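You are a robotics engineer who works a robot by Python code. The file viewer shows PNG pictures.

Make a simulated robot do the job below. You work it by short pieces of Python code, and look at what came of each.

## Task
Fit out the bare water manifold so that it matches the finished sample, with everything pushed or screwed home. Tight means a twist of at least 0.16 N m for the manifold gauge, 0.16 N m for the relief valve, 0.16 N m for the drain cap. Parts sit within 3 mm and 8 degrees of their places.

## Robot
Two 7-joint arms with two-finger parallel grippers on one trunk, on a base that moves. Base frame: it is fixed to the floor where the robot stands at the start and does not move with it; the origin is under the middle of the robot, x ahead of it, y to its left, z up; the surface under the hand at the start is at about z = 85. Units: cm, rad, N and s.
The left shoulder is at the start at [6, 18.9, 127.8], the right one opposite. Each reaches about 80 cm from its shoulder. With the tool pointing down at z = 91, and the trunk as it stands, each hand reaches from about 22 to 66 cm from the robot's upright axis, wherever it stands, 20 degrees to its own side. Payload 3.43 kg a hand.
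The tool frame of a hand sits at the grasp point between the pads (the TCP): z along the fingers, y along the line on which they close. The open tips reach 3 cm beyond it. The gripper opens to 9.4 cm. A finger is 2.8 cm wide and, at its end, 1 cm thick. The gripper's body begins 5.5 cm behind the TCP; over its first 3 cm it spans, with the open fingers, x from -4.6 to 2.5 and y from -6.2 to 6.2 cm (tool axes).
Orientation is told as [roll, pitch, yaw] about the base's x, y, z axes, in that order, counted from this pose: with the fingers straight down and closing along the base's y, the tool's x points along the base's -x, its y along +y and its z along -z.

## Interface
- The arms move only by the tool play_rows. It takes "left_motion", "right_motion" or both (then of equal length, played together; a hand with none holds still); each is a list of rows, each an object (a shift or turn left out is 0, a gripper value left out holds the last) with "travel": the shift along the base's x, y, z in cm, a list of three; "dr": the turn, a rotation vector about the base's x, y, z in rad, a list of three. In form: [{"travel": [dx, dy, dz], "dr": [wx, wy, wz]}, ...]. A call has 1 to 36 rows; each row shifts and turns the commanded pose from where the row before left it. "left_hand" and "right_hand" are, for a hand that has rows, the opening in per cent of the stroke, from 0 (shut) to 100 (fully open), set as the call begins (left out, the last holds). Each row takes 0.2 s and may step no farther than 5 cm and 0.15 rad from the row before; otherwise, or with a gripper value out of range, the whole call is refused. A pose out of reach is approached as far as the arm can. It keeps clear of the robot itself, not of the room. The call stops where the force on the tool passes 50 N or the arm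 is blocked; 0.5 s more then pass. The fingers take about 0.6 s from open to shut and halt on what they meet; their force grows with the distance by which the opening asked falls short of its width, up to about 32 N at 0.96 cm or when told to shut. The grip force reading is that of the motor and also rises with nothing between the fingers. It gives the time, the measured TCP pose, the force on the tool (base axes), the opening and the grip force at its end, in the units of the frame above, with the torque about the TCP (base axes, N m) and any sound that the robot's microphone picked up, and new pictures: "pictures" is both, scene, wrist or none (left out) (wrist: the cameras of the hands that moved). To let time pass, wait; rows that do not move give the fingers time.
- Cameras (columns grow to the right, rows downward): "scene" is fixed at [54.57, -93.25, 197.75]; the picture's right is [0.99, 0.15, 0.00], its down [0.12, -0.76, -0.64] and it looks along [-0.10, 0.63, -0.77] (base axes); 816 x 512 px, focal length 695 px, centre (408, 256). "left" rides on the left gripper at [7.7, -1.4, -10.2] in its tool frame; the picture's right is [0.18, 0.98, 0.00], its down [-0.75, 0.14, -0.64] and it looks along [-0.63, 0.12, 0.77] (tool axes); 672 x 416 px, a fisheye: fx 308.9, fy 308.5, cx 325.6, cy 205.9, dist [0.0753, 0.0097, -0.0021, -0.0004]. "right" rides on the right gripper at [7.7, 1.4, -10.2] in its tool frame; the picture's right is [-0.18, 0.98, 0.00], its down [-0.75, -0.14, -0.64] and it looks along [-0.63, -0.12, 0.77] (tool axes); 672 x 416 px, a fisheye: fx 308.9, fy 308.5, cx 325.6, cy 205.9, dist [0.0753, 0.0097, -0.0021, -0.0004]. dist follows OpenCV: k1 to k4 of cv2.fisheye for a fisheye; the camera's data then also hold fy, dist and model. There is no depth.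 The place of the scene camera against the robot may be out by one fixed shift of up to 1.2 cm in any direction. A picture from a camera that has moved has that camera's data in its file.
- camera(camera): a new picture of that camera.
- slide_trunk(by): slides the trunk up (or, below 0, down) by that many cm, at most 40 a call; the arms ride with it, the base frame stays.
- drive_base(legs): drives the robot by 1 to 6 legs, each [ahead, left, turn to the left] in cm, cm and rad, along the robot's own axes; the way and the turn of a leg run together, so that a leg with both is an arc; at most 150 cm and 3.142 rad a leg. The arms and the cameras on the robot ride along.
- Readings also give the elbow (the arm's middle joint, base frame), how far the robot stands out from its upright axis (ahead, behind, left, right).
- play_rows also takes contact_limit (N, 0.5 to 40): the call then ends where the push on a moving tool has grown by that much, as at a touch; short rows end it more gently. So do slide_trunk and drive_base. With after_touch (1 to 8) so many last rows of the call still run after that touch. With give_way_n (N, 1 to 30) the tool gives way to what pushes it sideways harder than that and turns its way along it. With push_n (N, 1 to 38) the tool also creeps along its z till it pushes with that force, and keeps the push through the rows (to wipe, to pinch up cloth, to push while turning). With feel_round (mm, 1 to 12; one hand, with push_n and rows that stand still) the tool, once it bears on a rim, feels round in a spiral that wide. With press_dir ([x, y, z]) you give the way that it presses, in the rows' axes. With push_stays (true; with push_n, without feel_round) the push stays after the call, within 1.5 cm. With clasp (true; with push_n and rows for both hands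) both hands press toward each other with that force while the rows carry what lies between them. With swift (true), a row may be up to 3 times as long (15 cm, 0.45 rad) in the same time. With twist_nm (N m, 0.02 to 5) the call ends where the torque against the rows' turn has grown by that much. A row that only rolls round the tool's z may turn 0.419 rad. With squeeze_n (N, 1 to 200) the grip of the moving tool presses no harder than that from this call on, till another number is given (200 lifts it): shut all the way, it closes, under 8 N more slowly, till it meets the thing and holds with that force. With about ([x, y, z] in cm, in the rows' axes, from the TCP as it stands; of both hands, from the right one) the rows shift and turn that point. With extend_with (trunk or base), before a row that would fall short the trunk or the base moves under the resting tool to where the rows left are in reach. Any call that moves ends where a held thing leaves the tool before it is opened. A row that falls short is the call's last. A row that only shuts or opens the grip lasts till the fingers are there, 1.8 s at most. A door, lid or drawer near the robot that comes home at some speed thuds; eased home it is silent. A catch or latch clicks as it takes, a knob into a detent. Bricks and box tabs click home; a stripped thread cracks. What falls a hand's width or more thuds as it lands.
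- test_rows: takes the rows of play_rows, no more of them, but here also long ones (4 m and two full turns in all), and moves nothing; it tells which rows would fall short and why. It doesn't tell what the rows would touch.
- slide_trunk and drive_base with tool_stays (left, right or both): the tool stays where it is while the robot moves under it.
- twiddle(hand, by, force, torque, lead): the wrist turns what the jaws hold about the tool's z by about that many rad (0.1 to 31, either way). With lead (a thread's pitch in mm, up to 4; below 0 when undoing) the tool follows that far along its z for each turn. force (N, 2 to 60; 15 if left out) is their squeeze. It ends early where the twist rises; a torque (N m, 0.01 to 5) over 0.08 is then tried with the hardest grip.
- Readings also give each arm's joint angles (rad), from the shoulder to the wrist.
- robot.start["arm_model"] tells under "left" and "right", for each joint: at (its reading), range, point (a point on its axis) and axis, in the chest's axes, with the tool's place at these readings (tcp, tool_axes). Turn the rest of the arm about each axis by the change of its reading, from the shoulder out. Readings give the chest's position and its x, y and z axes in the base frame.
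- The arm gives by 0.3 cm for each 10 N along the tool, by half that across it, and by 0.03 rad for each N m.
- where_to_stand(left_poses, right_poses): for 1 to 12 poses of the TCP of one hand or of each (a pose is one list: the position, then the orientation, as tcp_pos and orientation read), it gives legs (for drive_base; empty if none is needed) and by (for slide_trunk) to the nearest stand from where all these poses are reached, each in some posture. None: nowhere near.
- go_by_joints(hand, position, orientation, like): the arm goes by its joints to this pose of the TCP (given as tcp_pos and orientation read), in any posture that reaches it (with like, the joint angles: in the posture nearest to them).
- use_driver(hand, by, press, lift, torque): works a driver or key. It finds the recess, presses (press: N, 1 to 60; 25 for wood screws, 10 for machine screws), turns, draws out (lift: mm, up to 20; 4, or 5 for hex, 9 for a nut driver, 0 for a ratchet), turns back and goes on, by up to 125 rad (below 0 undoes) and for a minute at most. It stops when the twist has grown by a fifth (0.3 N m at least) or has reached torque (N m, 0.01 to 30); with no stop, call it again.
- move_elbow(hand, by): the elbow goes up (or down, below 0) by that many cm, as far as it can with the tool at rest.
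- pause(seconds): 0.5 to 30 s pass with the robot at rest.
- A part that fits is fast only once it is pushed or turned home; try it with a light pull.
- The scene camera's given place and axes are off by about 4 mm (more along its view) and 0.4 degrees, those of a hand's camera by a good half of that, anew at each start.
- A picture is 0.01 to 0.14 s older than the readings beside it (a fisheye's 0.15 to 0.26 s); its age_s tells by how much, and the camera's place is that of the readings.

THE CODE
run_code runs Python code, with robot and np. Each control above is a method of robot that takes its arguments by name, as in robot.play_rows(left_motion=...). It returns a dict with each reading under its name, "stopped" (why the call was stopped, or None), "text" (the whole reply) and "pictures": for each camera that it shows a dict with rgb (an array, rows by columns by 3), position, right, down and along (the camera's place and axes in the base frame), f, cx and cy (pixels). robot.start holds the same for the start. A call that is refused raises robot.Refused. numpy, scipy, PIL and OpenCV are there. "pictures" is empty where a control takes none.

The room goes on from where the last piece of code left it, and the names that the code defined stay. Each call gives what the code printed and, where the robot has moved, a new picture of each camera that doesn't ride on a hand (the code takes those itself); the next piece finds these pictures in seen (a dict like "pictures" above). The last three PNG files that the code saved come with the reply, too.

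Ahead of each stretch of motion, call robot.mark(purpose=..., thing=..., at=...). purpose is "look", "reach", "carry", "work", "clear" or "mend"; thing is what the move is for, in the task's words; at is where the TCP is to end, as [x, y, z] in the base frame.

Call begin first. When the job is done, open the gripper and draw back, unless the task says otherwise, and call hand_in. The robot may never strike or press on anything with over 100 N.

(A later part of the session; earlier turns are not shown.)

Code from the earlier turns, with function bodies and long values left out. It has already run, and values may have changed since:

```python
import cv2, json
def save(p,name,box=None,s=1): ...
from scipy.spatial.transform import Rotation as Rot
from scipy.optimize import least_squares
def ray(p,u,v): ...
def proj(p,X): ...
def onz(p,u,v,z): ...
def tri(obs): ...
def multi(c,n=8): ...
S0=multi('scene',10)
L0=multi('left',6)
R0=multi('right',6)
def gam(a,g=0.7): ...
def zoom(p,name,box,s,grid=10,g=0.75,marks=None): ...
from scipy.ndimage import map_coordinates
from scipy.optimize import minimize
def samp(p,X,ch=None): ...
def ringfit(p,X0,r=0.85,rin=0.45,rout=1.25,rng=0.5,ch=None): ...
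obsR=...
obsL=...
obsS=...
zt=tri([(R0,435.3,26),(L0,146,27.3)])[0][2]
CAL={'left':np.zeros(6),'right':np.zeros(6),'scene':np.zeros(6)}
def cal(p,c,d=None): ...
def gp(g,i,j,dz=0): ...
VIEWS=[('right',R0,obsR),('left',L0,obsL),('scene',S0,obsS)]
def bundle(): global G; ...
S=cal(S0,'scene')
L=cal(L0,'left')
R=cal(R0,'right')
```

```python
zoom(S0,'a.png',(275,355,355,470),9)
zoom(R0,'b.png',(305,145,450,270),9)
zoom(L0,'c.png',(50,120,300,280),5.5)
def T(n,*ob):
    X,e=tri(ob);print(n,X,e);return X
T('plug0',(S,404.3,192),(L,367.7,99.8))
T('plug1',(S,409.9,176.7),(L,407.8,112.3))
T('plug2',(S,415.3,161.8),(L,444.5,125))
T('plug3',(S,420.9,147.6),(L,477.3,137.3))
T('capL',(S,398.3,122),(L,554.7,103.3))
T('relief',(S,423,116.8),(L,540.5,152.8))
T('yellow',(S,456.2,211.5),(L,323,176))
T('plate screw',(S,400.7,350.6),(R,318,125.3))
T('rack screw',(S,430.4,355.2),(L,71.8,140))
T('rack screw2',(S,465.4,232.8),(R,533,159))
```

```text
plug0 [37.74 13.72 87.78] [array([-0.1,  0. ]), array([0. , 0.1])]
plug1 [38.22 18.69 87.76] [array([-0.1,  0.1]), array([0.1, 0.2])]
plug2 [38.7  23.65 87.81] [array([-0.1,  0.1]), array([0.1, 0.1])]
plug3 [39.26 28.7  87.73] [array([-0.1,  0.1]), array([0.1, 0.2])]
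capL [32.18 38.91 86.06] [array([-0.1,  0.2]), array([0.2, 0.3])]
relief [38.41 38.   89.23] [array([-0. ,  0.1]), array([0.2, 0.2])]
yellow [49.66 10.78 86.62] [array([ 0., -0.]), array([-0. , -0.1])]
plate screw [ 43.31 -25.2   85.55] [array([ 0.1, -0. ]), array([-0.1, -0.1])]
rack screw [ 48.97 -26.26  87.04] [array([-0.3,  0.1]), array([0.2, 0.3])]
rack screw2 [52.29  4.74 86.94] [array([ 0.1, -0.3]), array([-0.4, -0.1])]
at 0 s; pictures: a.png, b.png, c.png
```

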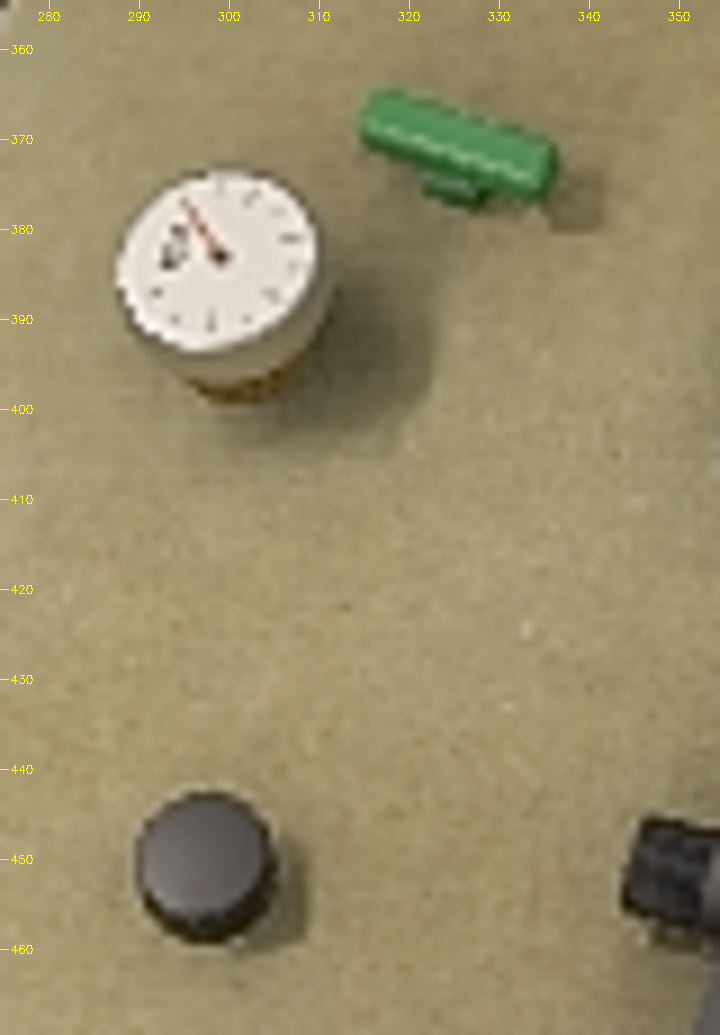

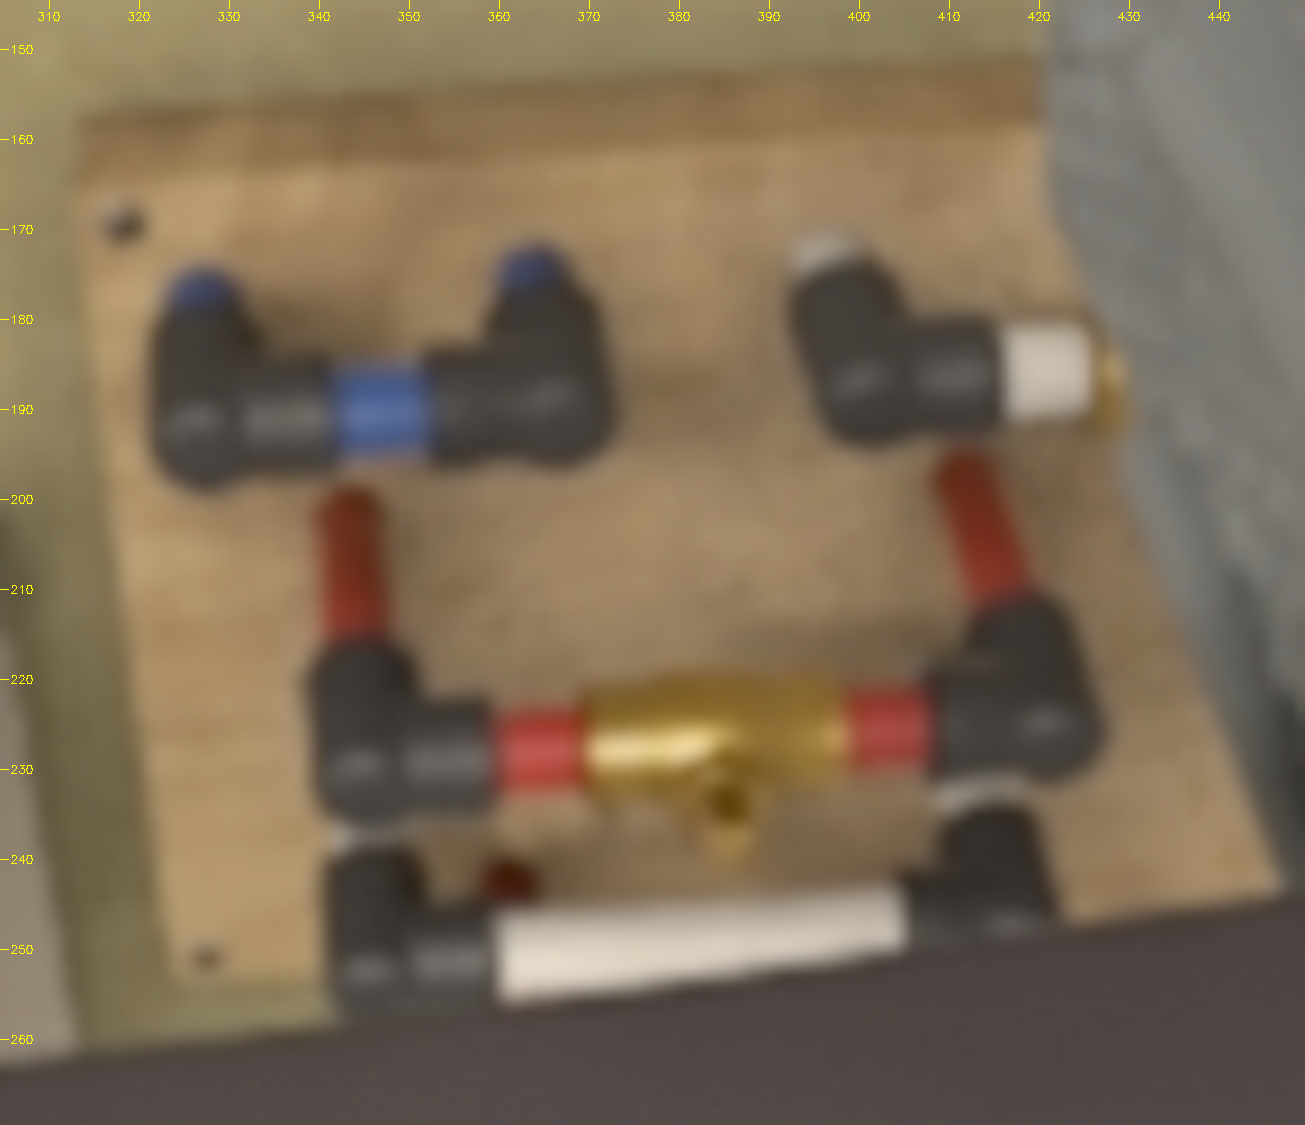

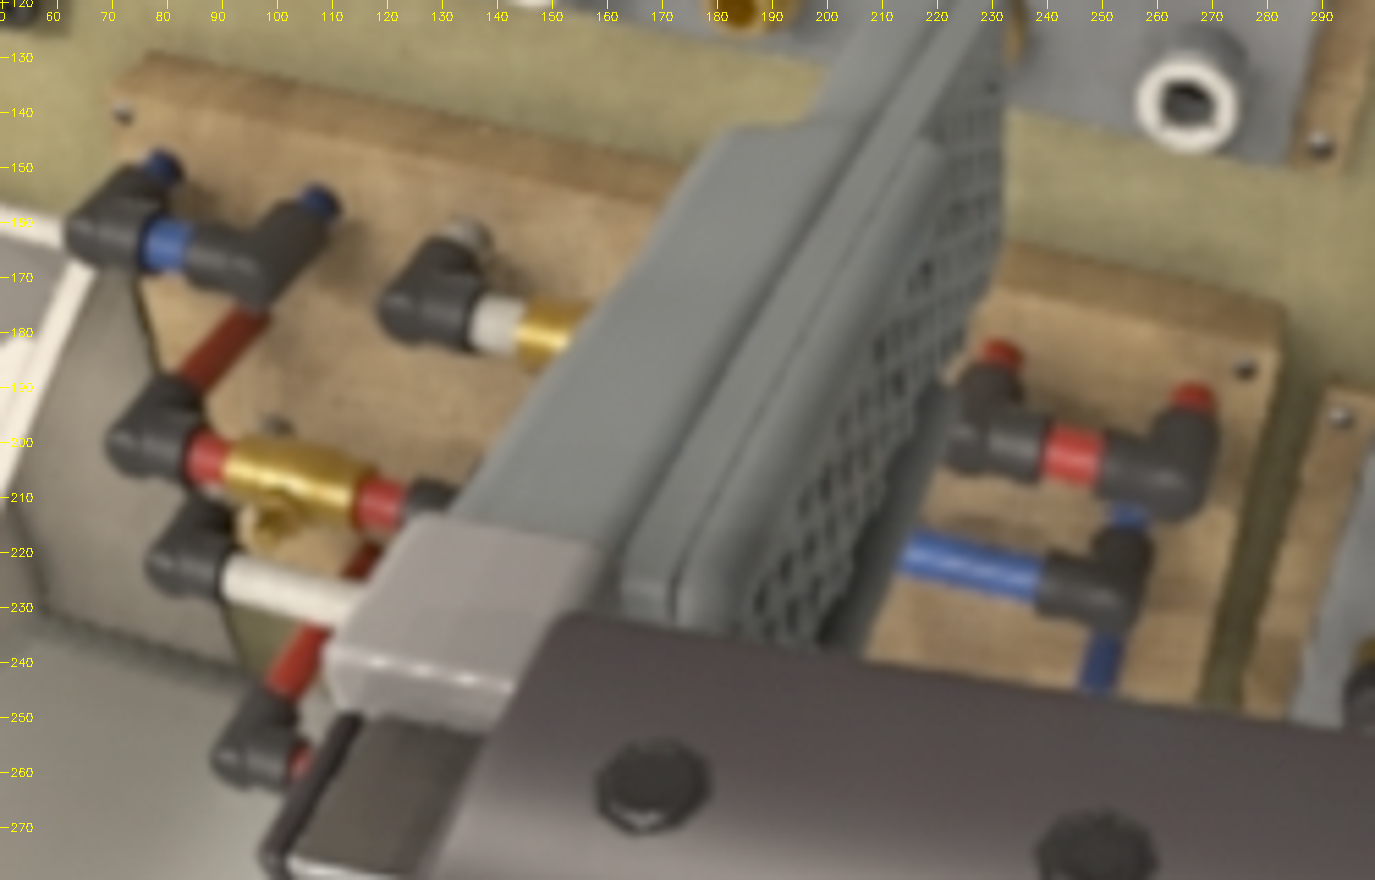

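```python
T('gauge',(S,298.9,383),(R,180.2,22.8))
T('capR',(S,296.9,449.3),(R,120.5,65.3))
T('green',(S,325.5,369.2),(R,234,38.3))
T('blue short a',(R,327.5,192),(L,67.5,161.5))
T('blue short mid',(R,347,190.3),(L,80.3,164),(S,443.8,329.5))
T('redvalve el',(R,345.3,229.5),(L,75.3,200))
T('redvalve mid',(R,384,227),(L,103,207))
T('redvalve stem',(R,385.5,238.5),(L,97.5,216.5))
T('white el',(R,346,252.5),(L,82,222.5))
T('whitevalve el',(R,401,187),(L,124.5,175))
T('red long el',(S,520,321.5),(L,93.5,257.5))
T('red short mid',(S,470.3,234),(L,244.2,202))
T('sign corner',(S,565,319.3),(R,302,198.5))
T('sign corner2',(S,457.5,381),(R,297,198.5))
for n,uv,z in [('blueH',(476,141.5),86.3),('redH',(547,321),86.3),('wallcorner',(601,149),84.5),('wall a',(400,114.5),84.5),('wall b',(587,250),84.5),('edge',(208,510),84.5),('edge2',(325,250),84.5)]: print(n,onz(S,*uv,z))
print('sample')
T('yellow',(S,498,172.5),(R,609,212))
T('green',(S,571.3,176.5),(R,575,287.5))
T('blue',(S,559,112),(R,665,253))
T('cap10',(S,513.8,213.5),(R,551,212))
T('relief',(S,572.6,162.5),(R,602,258))
T('port00',(S,490.3,210.5),(R,562.5,187))
T('port20',(S,536.8,219.5),(R,541,231))
zoom(S0,'a.png',(410,300,610,512),5)
zoom(R0,'b.png',(60,180,340,400),4.5,grid=20)
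```

```text
gauge [ 27.02 -36.4   88.62] [array([ 0.1, -0. ]), array([-0.1, -0.1])]
capR [ 29.18 -47.35  86.03] [array([-0.,  0.]), array([0., 0.])]
green [ 30.5  -31.9   86.64] [array([-0.3,  0.1]), array([0.3, 0.4])]
blue short a [ 50.59 -25.35  90.09] [array([-0. , -0.3]), array([-0. ,  0.2])]
blue short mid [ 50.66 -22.74  90.41] [array([0.8, 0.4]), array([0.5, 1.4]), array([-1.4,  0.9])]
redvalve el [ 55.24 -23.84  92.62] [array([-0., -0.]), array([-0.,  0.])]
redvalve mid [ 55.32 -18.81  93.02] [array([-0. , -0.3]), array([-0. ,  0.3])]
redvalve stem [ 55.69 -18.87  94.66] [array([-0.1, -0.7]), array([-0.1,  0.6])]
white el [ 59.81 -24.4   92.59] [array([-0., -0.]), array([-0.,  0.])]
whitevalve el [ 51.5  -15.92  90.14] [array([-0. , -0.1]), array([-0. ,  0.1])]
red long el [ 64.11 -22.14  95.49] [array([-0.3,  0.2]), array([0.2, 0.3])]
red short mid [53.21  1.13 90.44] [array([-1. ,  0.9]), array([0.9, 1.9])]
sign corner [ 63.78 -24.98  89.47] [array([-52.1,  33.9]), array([43., 56.])]
sign corner2 [ 54.33 -30.41  85.97] [array([-1.2,  1. ]), array([1.4, 1.2])]
blueH [51.77 34.52 86.3 ]
redH [ 70.07 -14.77  86.3 ]
wallcorner [81.67 38.58 84.5 ]
wall a [31.83 43.76 84.5 ]
wall b [78.14  6.   84.5 ]
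edge [ 17.27 -59.    84.5 ]
edge2 [23.37 -2.63 84.5 ]
sample
yellow [57.56 15.24 95.16] [array([0. , 0.3]), array([0.4, 0.1])]
green [72.41 13.64 97.73] [array([0. , 0.4]), array([0.4, 0.2])]
blue [69.56 34.48 97.48] [array([-0. , -0.1]), array([-0.1, -0. ])]
cap10 [61.92  9.71 89.02] [array([-0.1,  0.5]), array([0.6, 0.2])]
relief [73.56 23.86 92.44] [array([0. , 0.1]), array([0.1, 0. ])]
port00 [56.93 10.23 88.81] [array([ 0. , -0.3]), array([-0.4, -0.1])]
port20 [66.89  9.52 88.36] [array([ 0. , -0.1]), array([-0.1, -0. ])]
at 0 s; pictures: a.png, b.png
```

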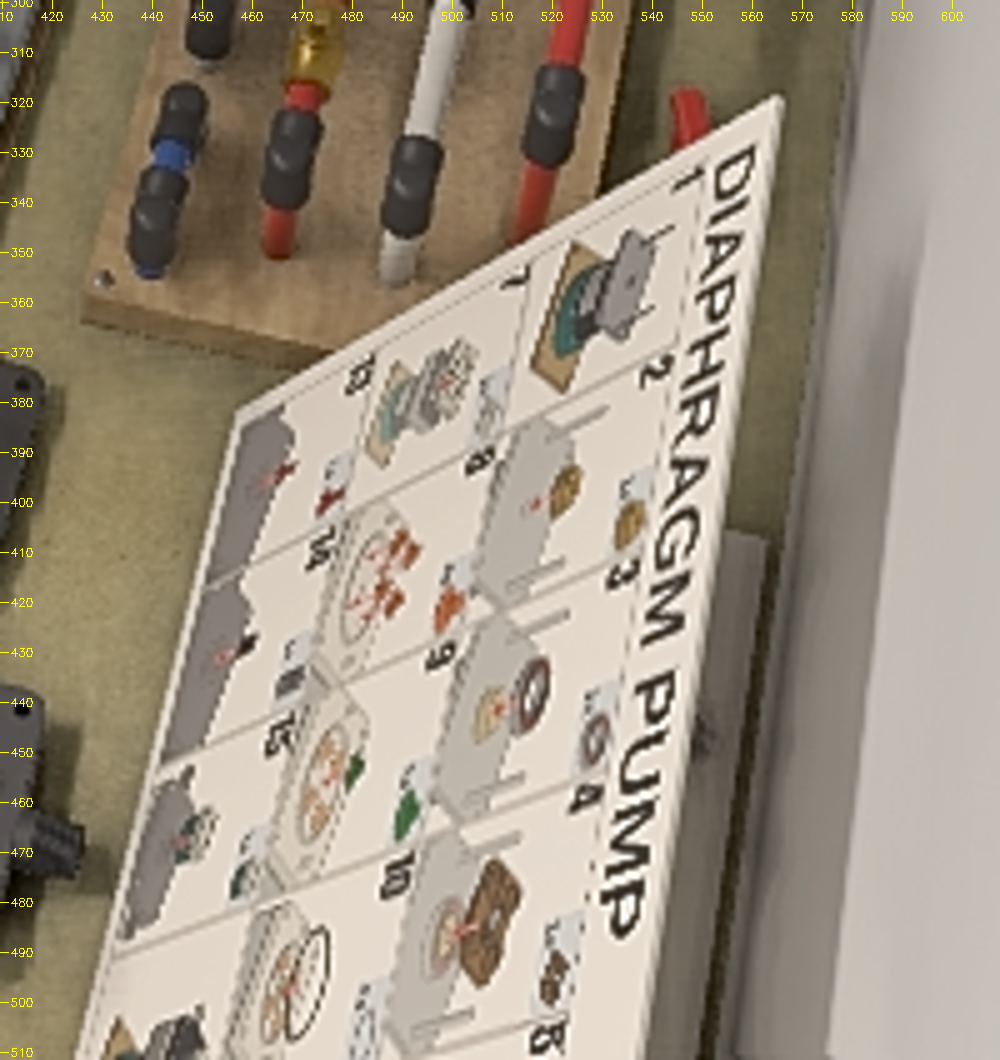

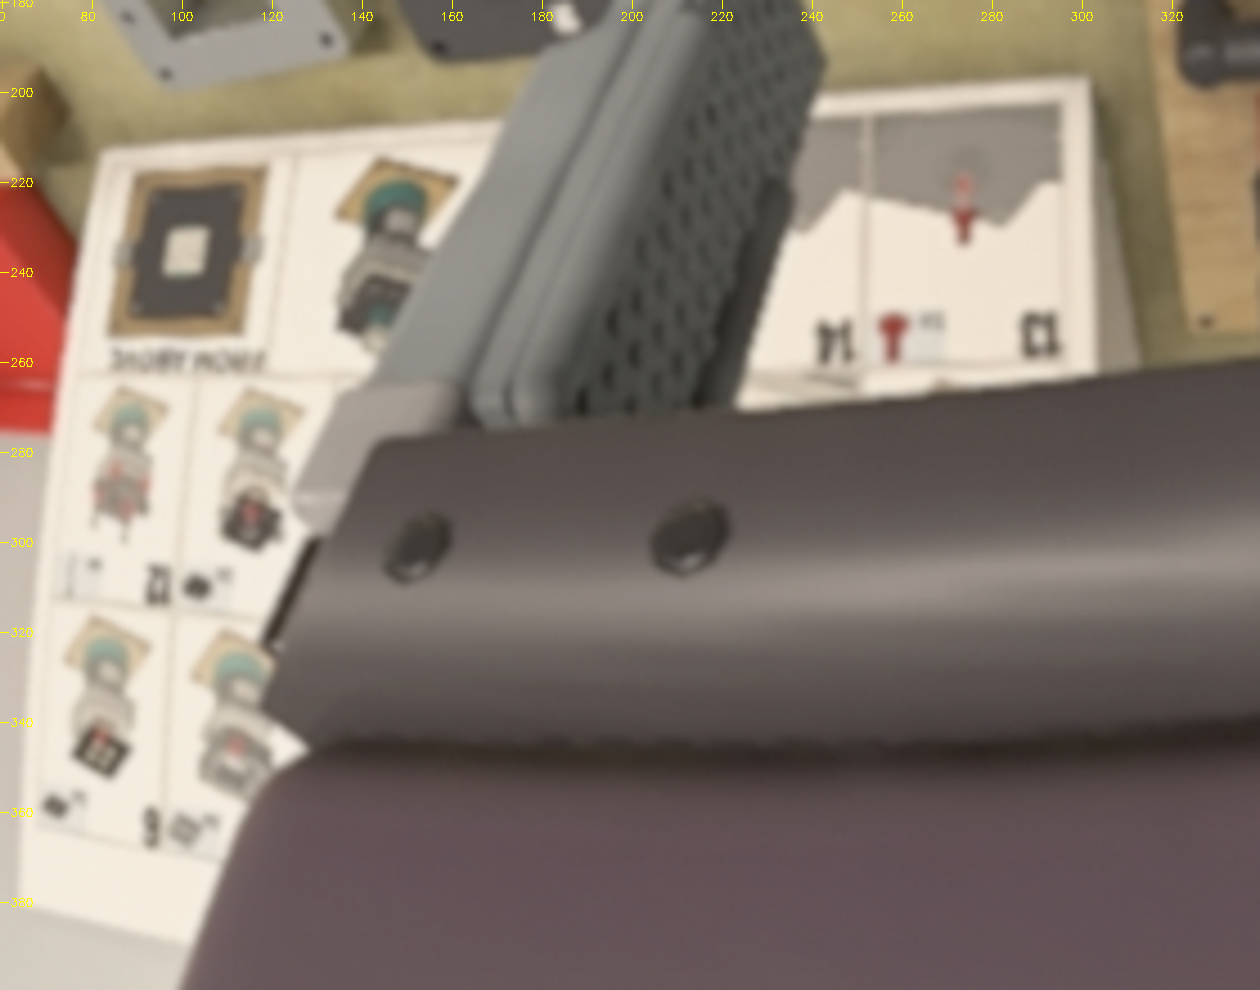

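```python
zoom(S0,'a.png',(0,180,340,330),4,grid=20)
zoom(S0,'b.png',(270,0,680,250),3.4,grid=20)
zoom(L0,'c.png',(440,20,672,300),4,grid=20)
for y in(-30,-31,-32,-33):
    d=ray(S,565,319.3);o=S['position'];print(o+d*(y-o[1])/d[1])
```

```text
[ 69.76 -30.   108.98]
[ 69.53 -31.   110.38]
[ 69.3  -32.   111.79]
[ 69.07 -33.   113.19]
at 0 s; pictures: a.png, b.png, c.png
```

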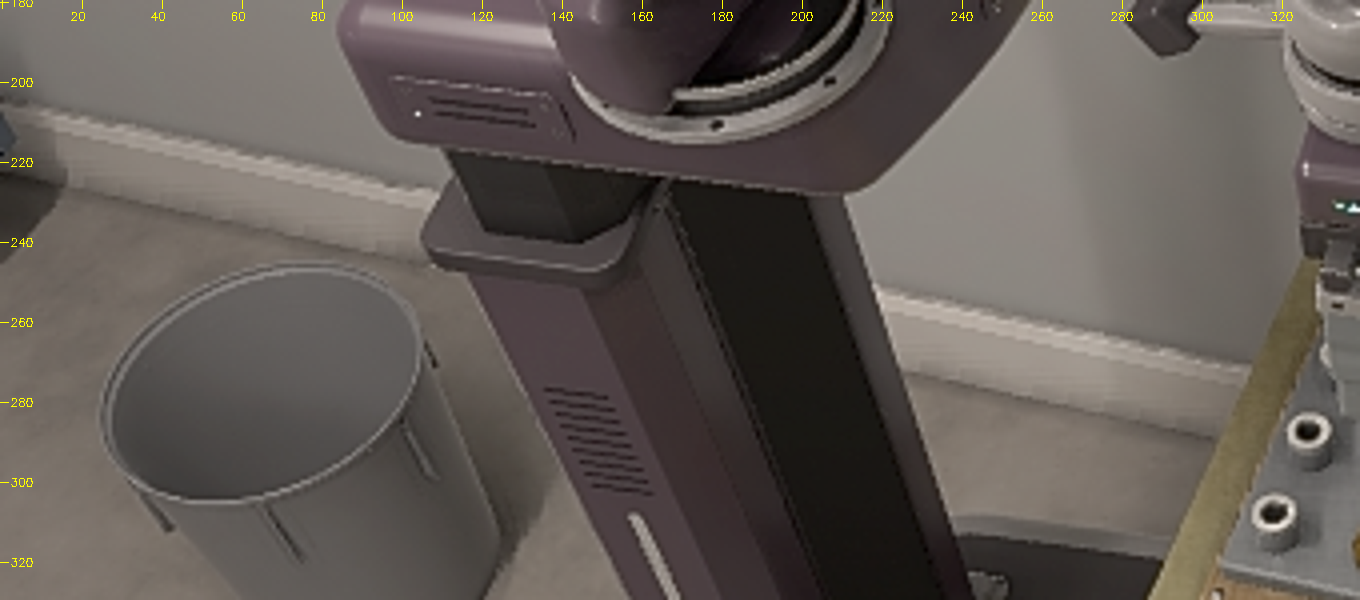

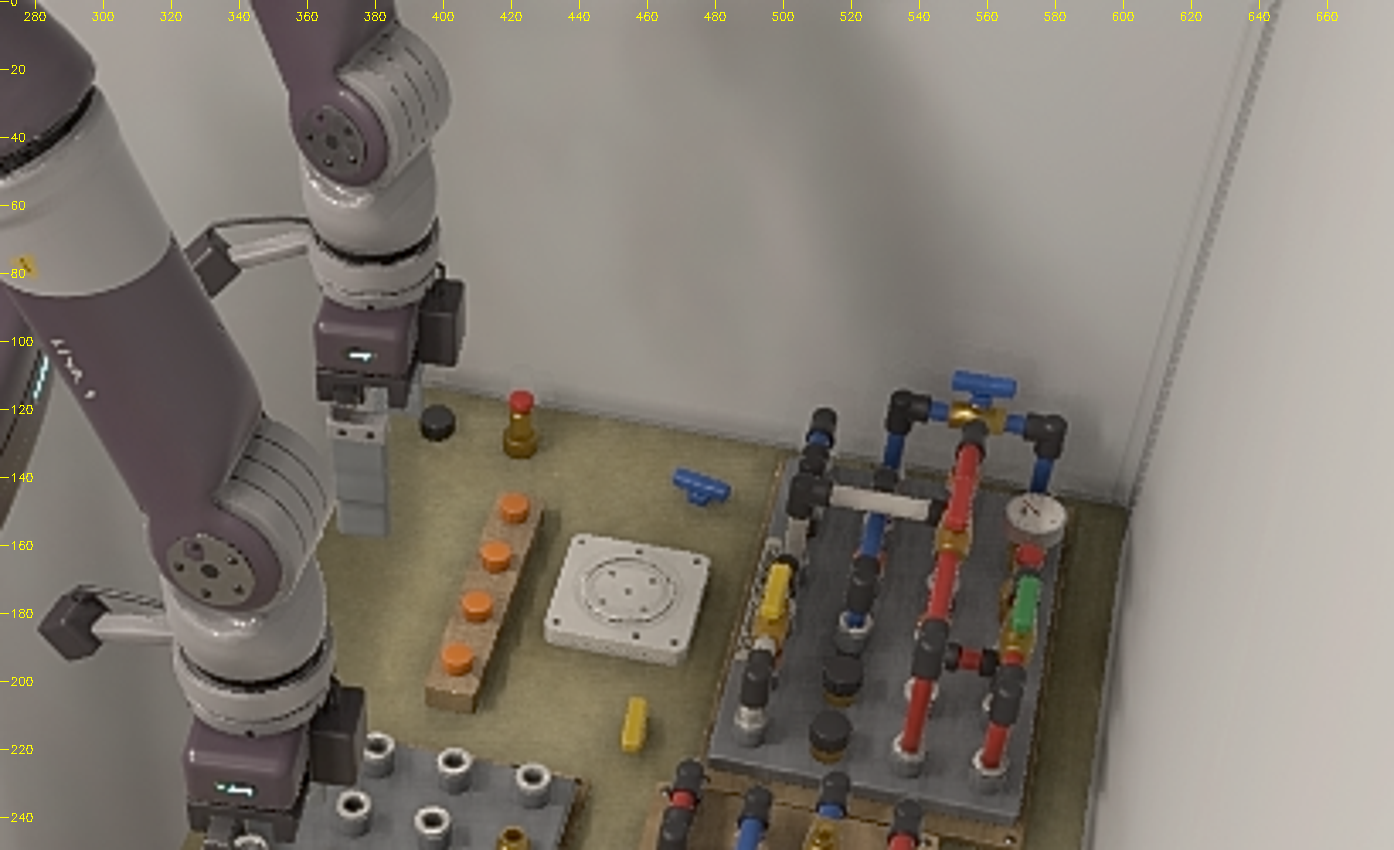

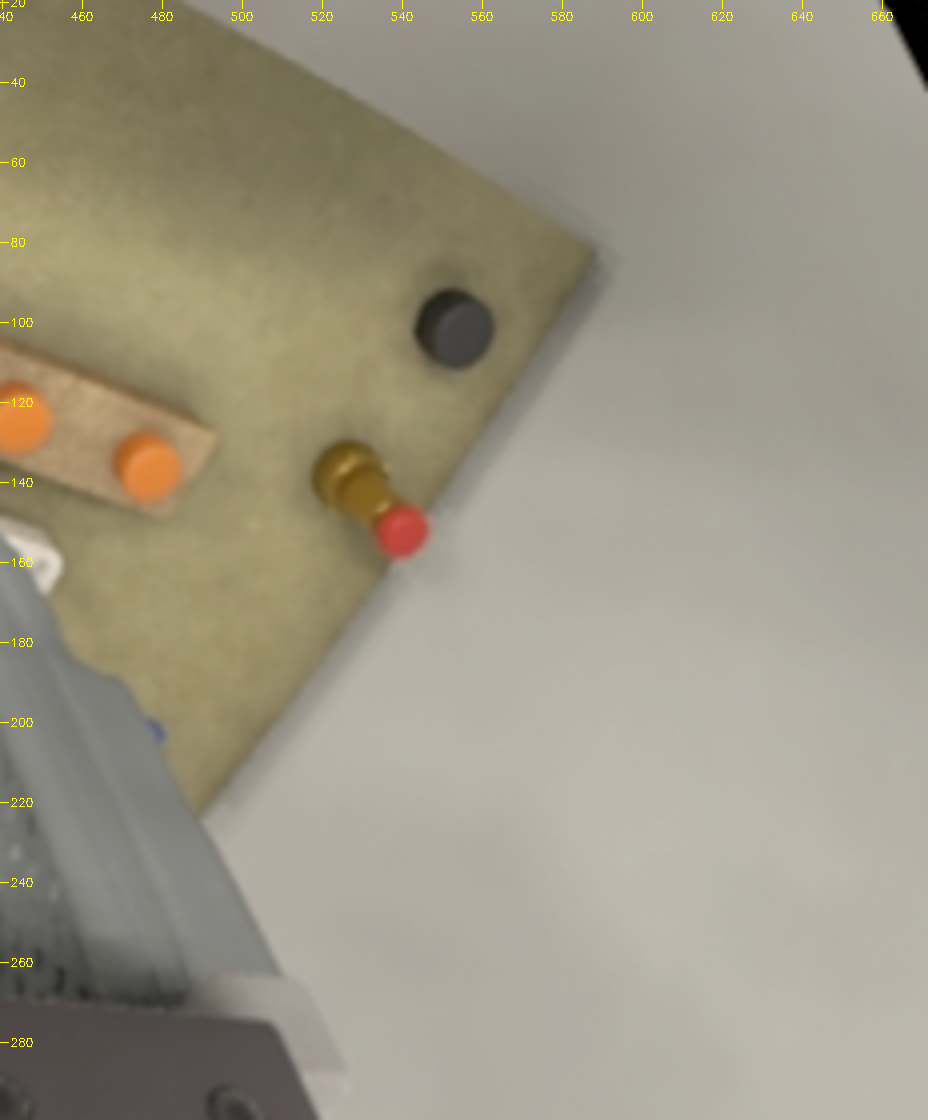

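```python
ca,sa=np.cos(G[3]),np.sin(G[3])
def toB(X): return np.array([ca*X[0]+sa*X[1],-sa*X[0]+ca*X[1],X[2]])
for uv in[(20,226.5),(100,244),(228,272.5),(300,288.5)]: X=onz(S,*uv,0);print('floor',X,toB(X))
for uv in[(400,114.5),(490,129.5),(601,149),(590,240),(572,400)]: X=onz(S,*uv,84.7);print('bench',X,toB(X))
for uv in[(589,83),(560,123),(520,181),(490,222)]: X=onz(L,*uv,84.7);print('benchL',X,toB(X))
for n,X in[('capL',[32.18,38.91,86]),('relief',[38.41,38,89]),('blueH',[51.77,34.52,86.3]),('redH',[70,-15.5,86.3])]: print(n,toB(X))
# wall corner line
for uv in[(602,145),(625,72),(646,2)]:
    d=ray(S,*uv);o=S['position'];db=toB(d);ob=toB(o)
    print([ (ob+db*(yy-ob[1])/db[1]) for yy in(47,49)])
print(robot.where_to_stand(right_poses=[[70,-15.5,88.5,0,0,1.4],[65,-12,97,0,0,1.47]]))
print(robot.where_to_stand(left_poses=[[70,-15.5,88.5,0,0,-1.6],[65,-12,97,0,0,-1.67]]))
print(robot.where_to_stand(left_poses=[[32.2,38.9,88,0,0,1.47]]))
```

```text
floor [-117.73   58.34   -0.  ] [-123.19   45.7    -0.  ]
floor [-83.91  54.82  -0.  ] [-89.19  45.74  -0.  ]
floor [-32.56  49.28  -0.  ] [-37.54  45.6   -0.  ]
floor [-5.14 46.33  0.  ] [-9.96 45.53  0.  ]
bench [31.87 43.52 84.7 ] [27.14 46.61 84.7 ]
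bench [54.72 41.31 84.7 ] [50.09 46.81 84.7 ]
bench [81.62 38.35 84.7 ] [77.16 46.68 84.7 ]
bench [78.75  8.74 84.7 ] [77.4  16.94 84.7 ]
bench [ 75.22 -30.09  84.7 ] [ 77.95 -22.06  84.7 ]
benchL [27.82 44.18 84.7 ] [23.05 46.85 84.7 ]
benchL [34.76 42.84 84.7 ] [30.08 46.24 84.7 ]
benchL [45.63 41.76 84.7 ] [41.01 46.3  84.7 ]
benchL [54.72 41.04 84.7 ] [50.12 46.54 84.7 ]
capL [27.93 42.06 86.  ]
relief [34.22 41.81 89.  ]
blueH [47.87 39.75 86.3 ]
redH [71.24 -8.09 86.3 ]
[array([77.16, 47.  , 85.69]), array([77.34, 49.  , 84.02])]
[array([ 77.59,  47.  , 106.6 ]), array([ 77.78,  49.  , 105.24])]
[array([ 77.74,  47.  , 123.11]), array([ 77.94,  49.  , 122.  ])]
{'stopped': None, 'text': 'legs: [[0.0, -15.0, 0.0], [0.0, 0.0, 1.571]]\nby: -20.0', 'legs': [[0.0, -15.0, 0.0], [0.0, 0.0, 1.571]], 'by': -20.0, 'pictures': {}}
{'stopped': None, 'text': 'legs: [[0.0, 0.0, -1.571]]\nby: -20.0', 'legs': [[0.0, 0.0, -1.571]], 'by': -20.0, 'pictures': {}}
{'stopped': None, 'text': 'legs: []\nby: 0.0', 'legs': [], 'by': 0.0, 'pictures': {}}
at 0 s; pictures: scene
```

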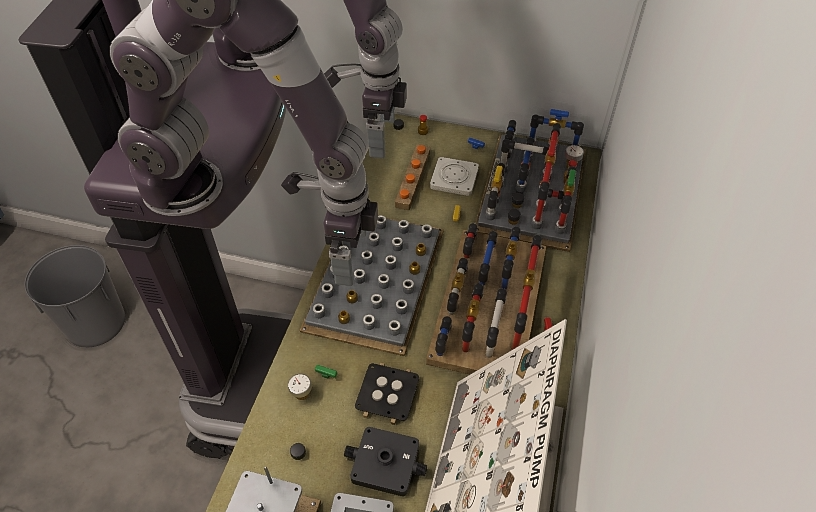

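```python
R_0=np.diag([-1.,1,-1])
def ori2R(o): return Rot.from_euler('xyz',o).as_matrix()@R_0
def R2ori(Rm): return Rot.from_matrix(Rm@R_0).as_euler('xyz')
ST=dict(robot.start)
def upd(r):
    for k,v in r.items():
        if k not in('pictures',): ST[k]=v
    return r
def pose(h): return np.array(ST[h+'_tcp_pos'],float),ori2R(ST[h+'_orientation'])
def tool2w(h,X): p,Rm=pose(h);return p+np.asarray(X,float)@Rm.T
pts=[[x,y,z] for x in(-1.4,1.4) for y in(-5.7,-4.7,4.7,5.7) for z in(3,0,-3)]
zoom(L0,'a.png',(100,90,540,290),3.2,grid=20,marks=proj(L,tool2w('left',pts)))
zoom(R0,'b.png',(110,90,550,290),3.2,grid=20,marks=proj(R,tool2w('right',pts)))
pts2=[[x,y,z] for x in(-4.6,2.5) for y in(-6.2,6.2) for z in(-5.5,-8.5)]+[[x,0,z] for x in (-5,0,5) for z in(-12,-16,-20.5)]+[[7.7,0,-10.2]]
zoom(S0,'c.png',(270,0,420,295),4,grid=20,marks=np.vstack([proj(S,tool2w(h,pts2+[p for p in pts if p[1]<-5])) for h in('left','right')]))
print(robot.camera(camera='left').keys())
```

```text
dict_keys(['stopped', 'text', 'taken', 'pictures'])
at 0 s; pictures: a.png, b.png, c.png
```

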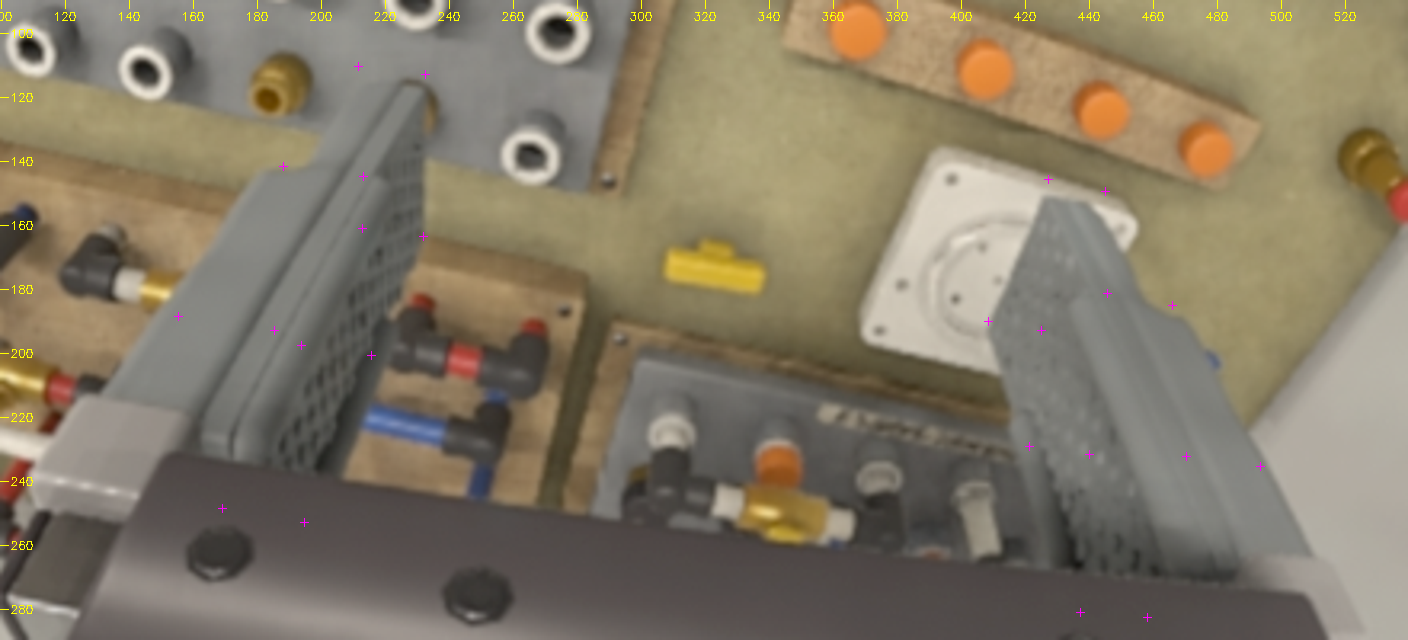

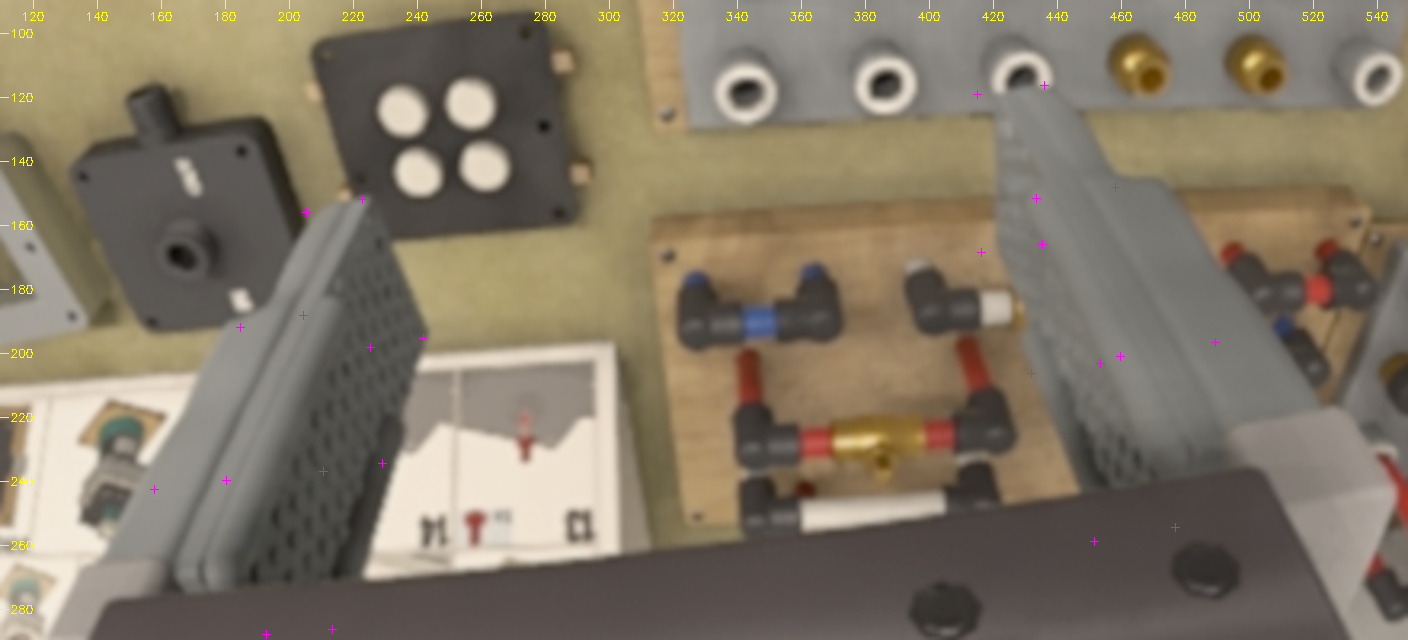

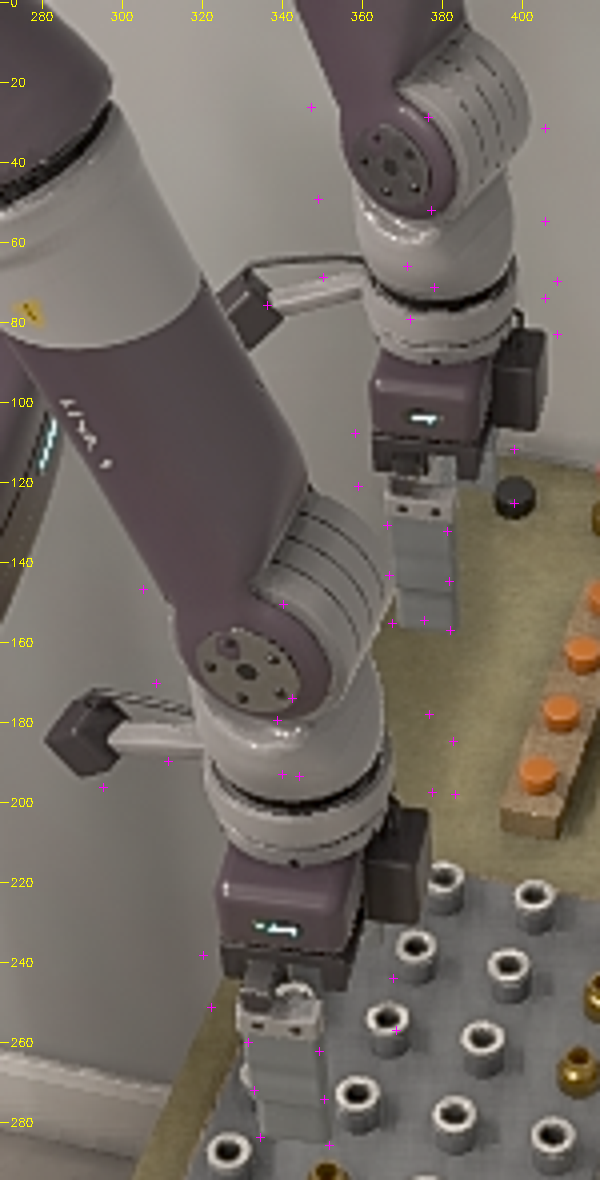

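```python
from scipy.spatial.transform import Slerp
def O(yaw,lean=0.,roll=0.): return ori2R([roll,-lean,yaw])
CMD={h:pose(h) for h in('left','right')}
def dense(start,wps,rad=4.):
    Ps=[np.array(start[0],float)]+[np.array(w[0],float) for w in wps];Rs=[start[1]]
    for w in wps: Rs.append(Rs[-1] if w[1] is None else w[1])
    sl=Slerp(np.arange(len(Rs)),Rot.from_matrix(np.array(Rs)))
    n=len(Ps)-1;t=np.linspace(0,n,200*n+1)
    lin=lambda tt: np.stack([np.interp(tt,np.arange(n+1),[p[k] for p in Ps]) for k in range(3)],-1)
    X=lin(t)
    for i in range(1,n):
        l0=np.linalg.norm(Ps[i]-Ps[i-1]);l1=np.linalg.norm(Ps[i+1]-Ps[i])
        if min(l0,l1)<1e-3: continue
        rr=wps[i-1][2] if len(wps[i-1])>2 else rad
        a=min(rr/l0,.5);b=min(rr/l1,.5)
        if a<=0: continue
        m=(t>=i-a)&(t<=i+b);u=np.where(t[m]<i,(t[m]-(i-a))/a/2,.5+(t[m]-i)/b/2)[:,None]
        X[m]=(1-u)**2*lin(i-a)+2*u*(1-u)*Ps[i]+u**2*lin(i+b)
    return X,sl(t)
def plan(goals,v=4.,w=.13,rad=4.,nmin=1):
    D={};N=nmin
    for h,wps in goals.items():
        X,Q=dense(CMD[h],wps,rad)
        c=np.maximum(np.linalg.norm(np.diff(X,axis=0),axis=1)/v,(Q[1:]*Q[:-1].inv()).magnitude()/w)+1e-9
        c=np.r_[0,np.cumsum(c)];D[h]=(X,Q,c);N=max(N,int(np.ceil(c[-1]+(1.4 if c[-1]>1 else 0))))
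    prof=np.ones(N)
    if N>=4: prof[0]=prof[-1]=.45;prof[1]=prof[-2]=.85
    s=np.r_[0,np.cumsum(prof)]/prof.sum();out={}
    for h,(X,Q,c) in D.items():
        ix=np.interp(s*c[-1],c,np.arange(len(c)))
        Xs=np.stack([np.interp(ix,np.arange(len(c)),X[:,k]) for k in range(3)],1);Qs=Slerp(np.arange(len(c)),Q)(np.clip(ix,0,len(c)-1))
        out[h]=([{'travel':(Xs[i+1]-Xs[i]).tolist(),'dr':(Qs[i+1]*Qs[i].inv()).as_rotvec().tolist()} for i in range(N)],(Xs[-1],Qs[-1].as_matrix()))
    return out
def show(r,hs=('left','right')):
    print('t',r.get('time_s'),'stopped:',r.get('stopped'))
    for h in hs:
        p,Rm=pose(h)
        print(' ',h,p,np.round(ST[h+'_orientation'],3).tolist(),'F',ST[h+'_force'],'M',ST[h+'_moment'],'w',ST[h+'_width'],'gf',ST[h+'_finger_force'],'err',p-CMD[h][0],'j',np.array(ST[h+'_joint angles']))
    known=('time_s','left_','right_','trunk travel','robot x','stands out','chest ')
    ex=[l for l in r['text'].split('\n') if not l.startswith(known)]
    if ex: print('  TEXT:',' | '.join(ex))
def test(goals,**k):
    pl=plan(goals,**k);print({h:len(pl[h][0]) for h in pl});r=robot.test_rows(**{h+'_motion':pl[h][0] for h in pl});print(r['text'])
def go(goals,v=4.,w=.13,rad=4.,nmin=1,grip=None,still=0,**kw):
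    pl=plan(goals,v,w,rad,nmin);a={h+'_motion':pl[h][0]+[{'travel':[0,0,0]}]*still for h in pl}
    for h,g in (grip or {}).items(): a[h+'_hand']=float(np.clip(g/9.4*100,0,100))
    r=upd(robot.play_rows(**a,**kw))
    for h in pl: CMD[h]=pl[h][1] if not r['stopped'] else pose(h)
    show(r,list(pl));return r
def shot(h,n=5):
    p=multi(h,n);p['tcp']=pose(h) if h!='scene' else None;p['cam']=h;return p
YAW=G[3]
capL=np.array([32.18,38.91,86.05]);capR=np.array([29.18,-47.35,86.03])
RL=O(YAW+np.pi/2,np.radians(8));RR=O(YAW)
def tcp_for(X,Rm,d): return np.array(X,float)-Rm[:,2]*d
hl=tcp_for([capL[0],capL[1],85.3],RL,3+4.5);hr=tcp_for([capR[0],capR[1],85.1],RR,3+4.5)
g1={'left':[(hl+[0,-2,5],RL),(hl,RL)],'right':[(hr+[0,1,5],RR),(hr,RR)]}
print(hl,hr);test(g1)
```

```text
[32.07 37.87 92.73] [ 29.18 -47.35  92.6 ]
{'left': 15, 'right': 15}
every row is in reach
at 0 s; pictures: scene
```

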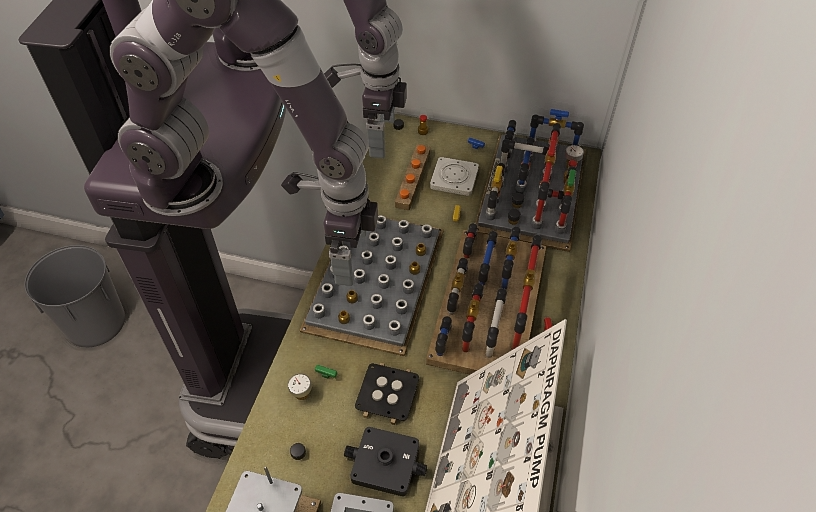

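```python
zoom(S0,'a.png',(215,430,350,512),8)
zoom(R0,'b.png',(0,30,140,180),6)
```

```text
at 0 s; pictures: a.png, b.png
```

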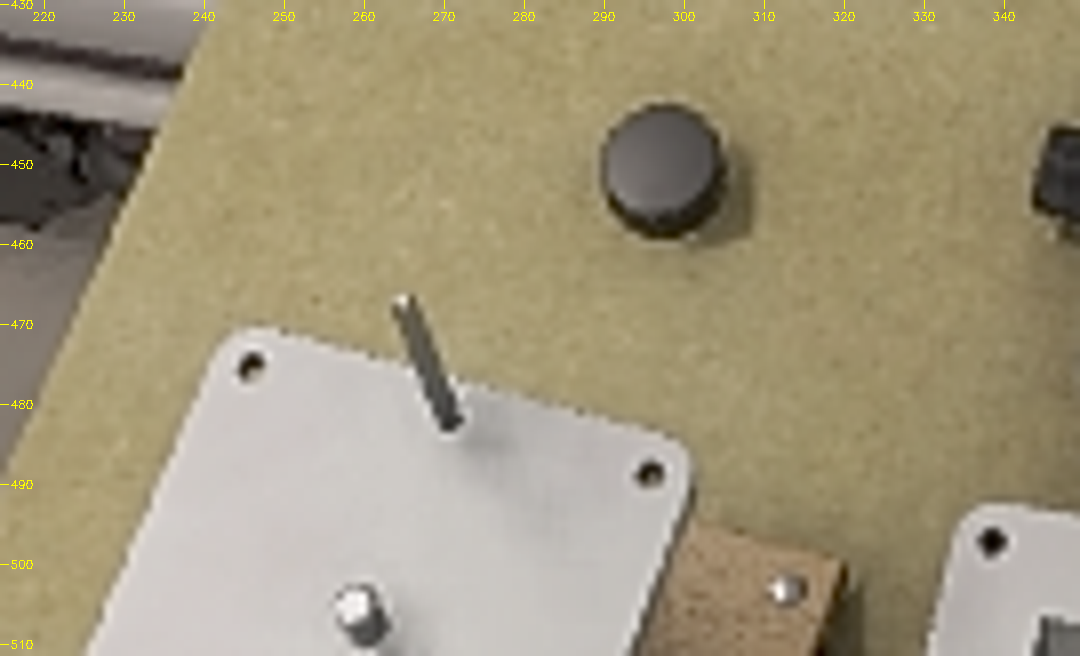

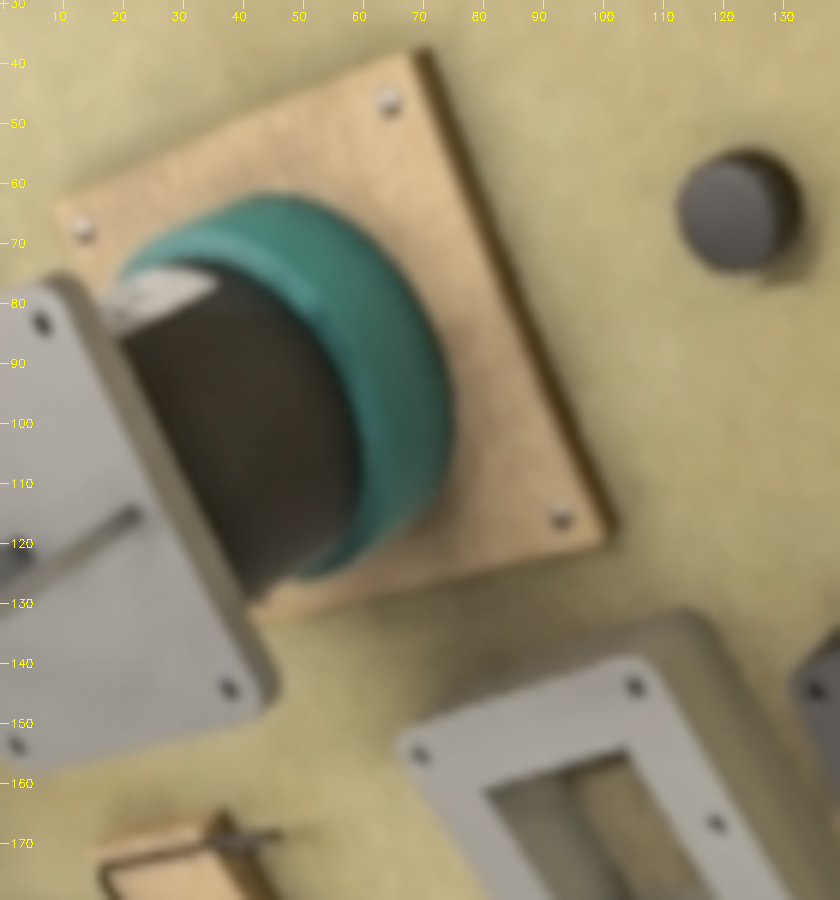

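```python
a=T('corner1',(S,246,475),(R,6.5,83.5));b=T('corner2',(S,295.8,488.5),(R,37.7,144.5));c=T('pin',(S,270.7,482.3),(R,21.5,115.3))
if max(a[1],b[1],c[1])<-55.5:
    robot.mark(purpose='reach',thing='drain caps',at=[32.1,38.5,88.3])
    go(g1,grip={'left':3.8,'right':3.8})
    pl1=shot('left');pr1=shot('right')
    zoom(pl1,'a.png',(0,0,672,416),2,grid=40);zoom(pr1,'b.png',(0,0,672,416),2,grid=40)
```

```text
corner1 [ 24.83 -56.31  95.3 ] [array([0.2, 0. ]), array([-0.2, -0.2])]
corner2 [ 32.78 -57.16  95.31] [array([ 0.1, -0. ]), array([-0.1, -0.1])]
pin [ 28.81 -56.83  95.31] [array([0.1, 0. ]), array([-0.1, -0.1])]
t 4.2 stopped: None
  left [32.07 37.87 92.68] [0.001, -0.144, 1.462] F [-0.7, 0.3, 0.8] M [0.01, 0.04, -0.01] w 3.83 gf 0.0 err [-0.   -0.   -0.05] j [ 0.56  0.33  1.28  1.3  -0.69  0.18  1.58]
  right [ 29.   -47.26  92.74] [-0.001, 0.0, -0.099] F [0.5, 0.9, -0.2] M [0.02, 0.01, 0.01] w 3.78 gf 0.0 err [-0.18  0.09  0.14] j [ 0.89  0.87  0.41  1.7   0.    0.17 -0.79]
  TEXT: left joints allow a turn about the tool's z of: [6.283, -1.745] | right joints allow a turn about the tool's z of: [3.84, -2.094]
at 4 s; pictures: scene, a.png, b.png
```

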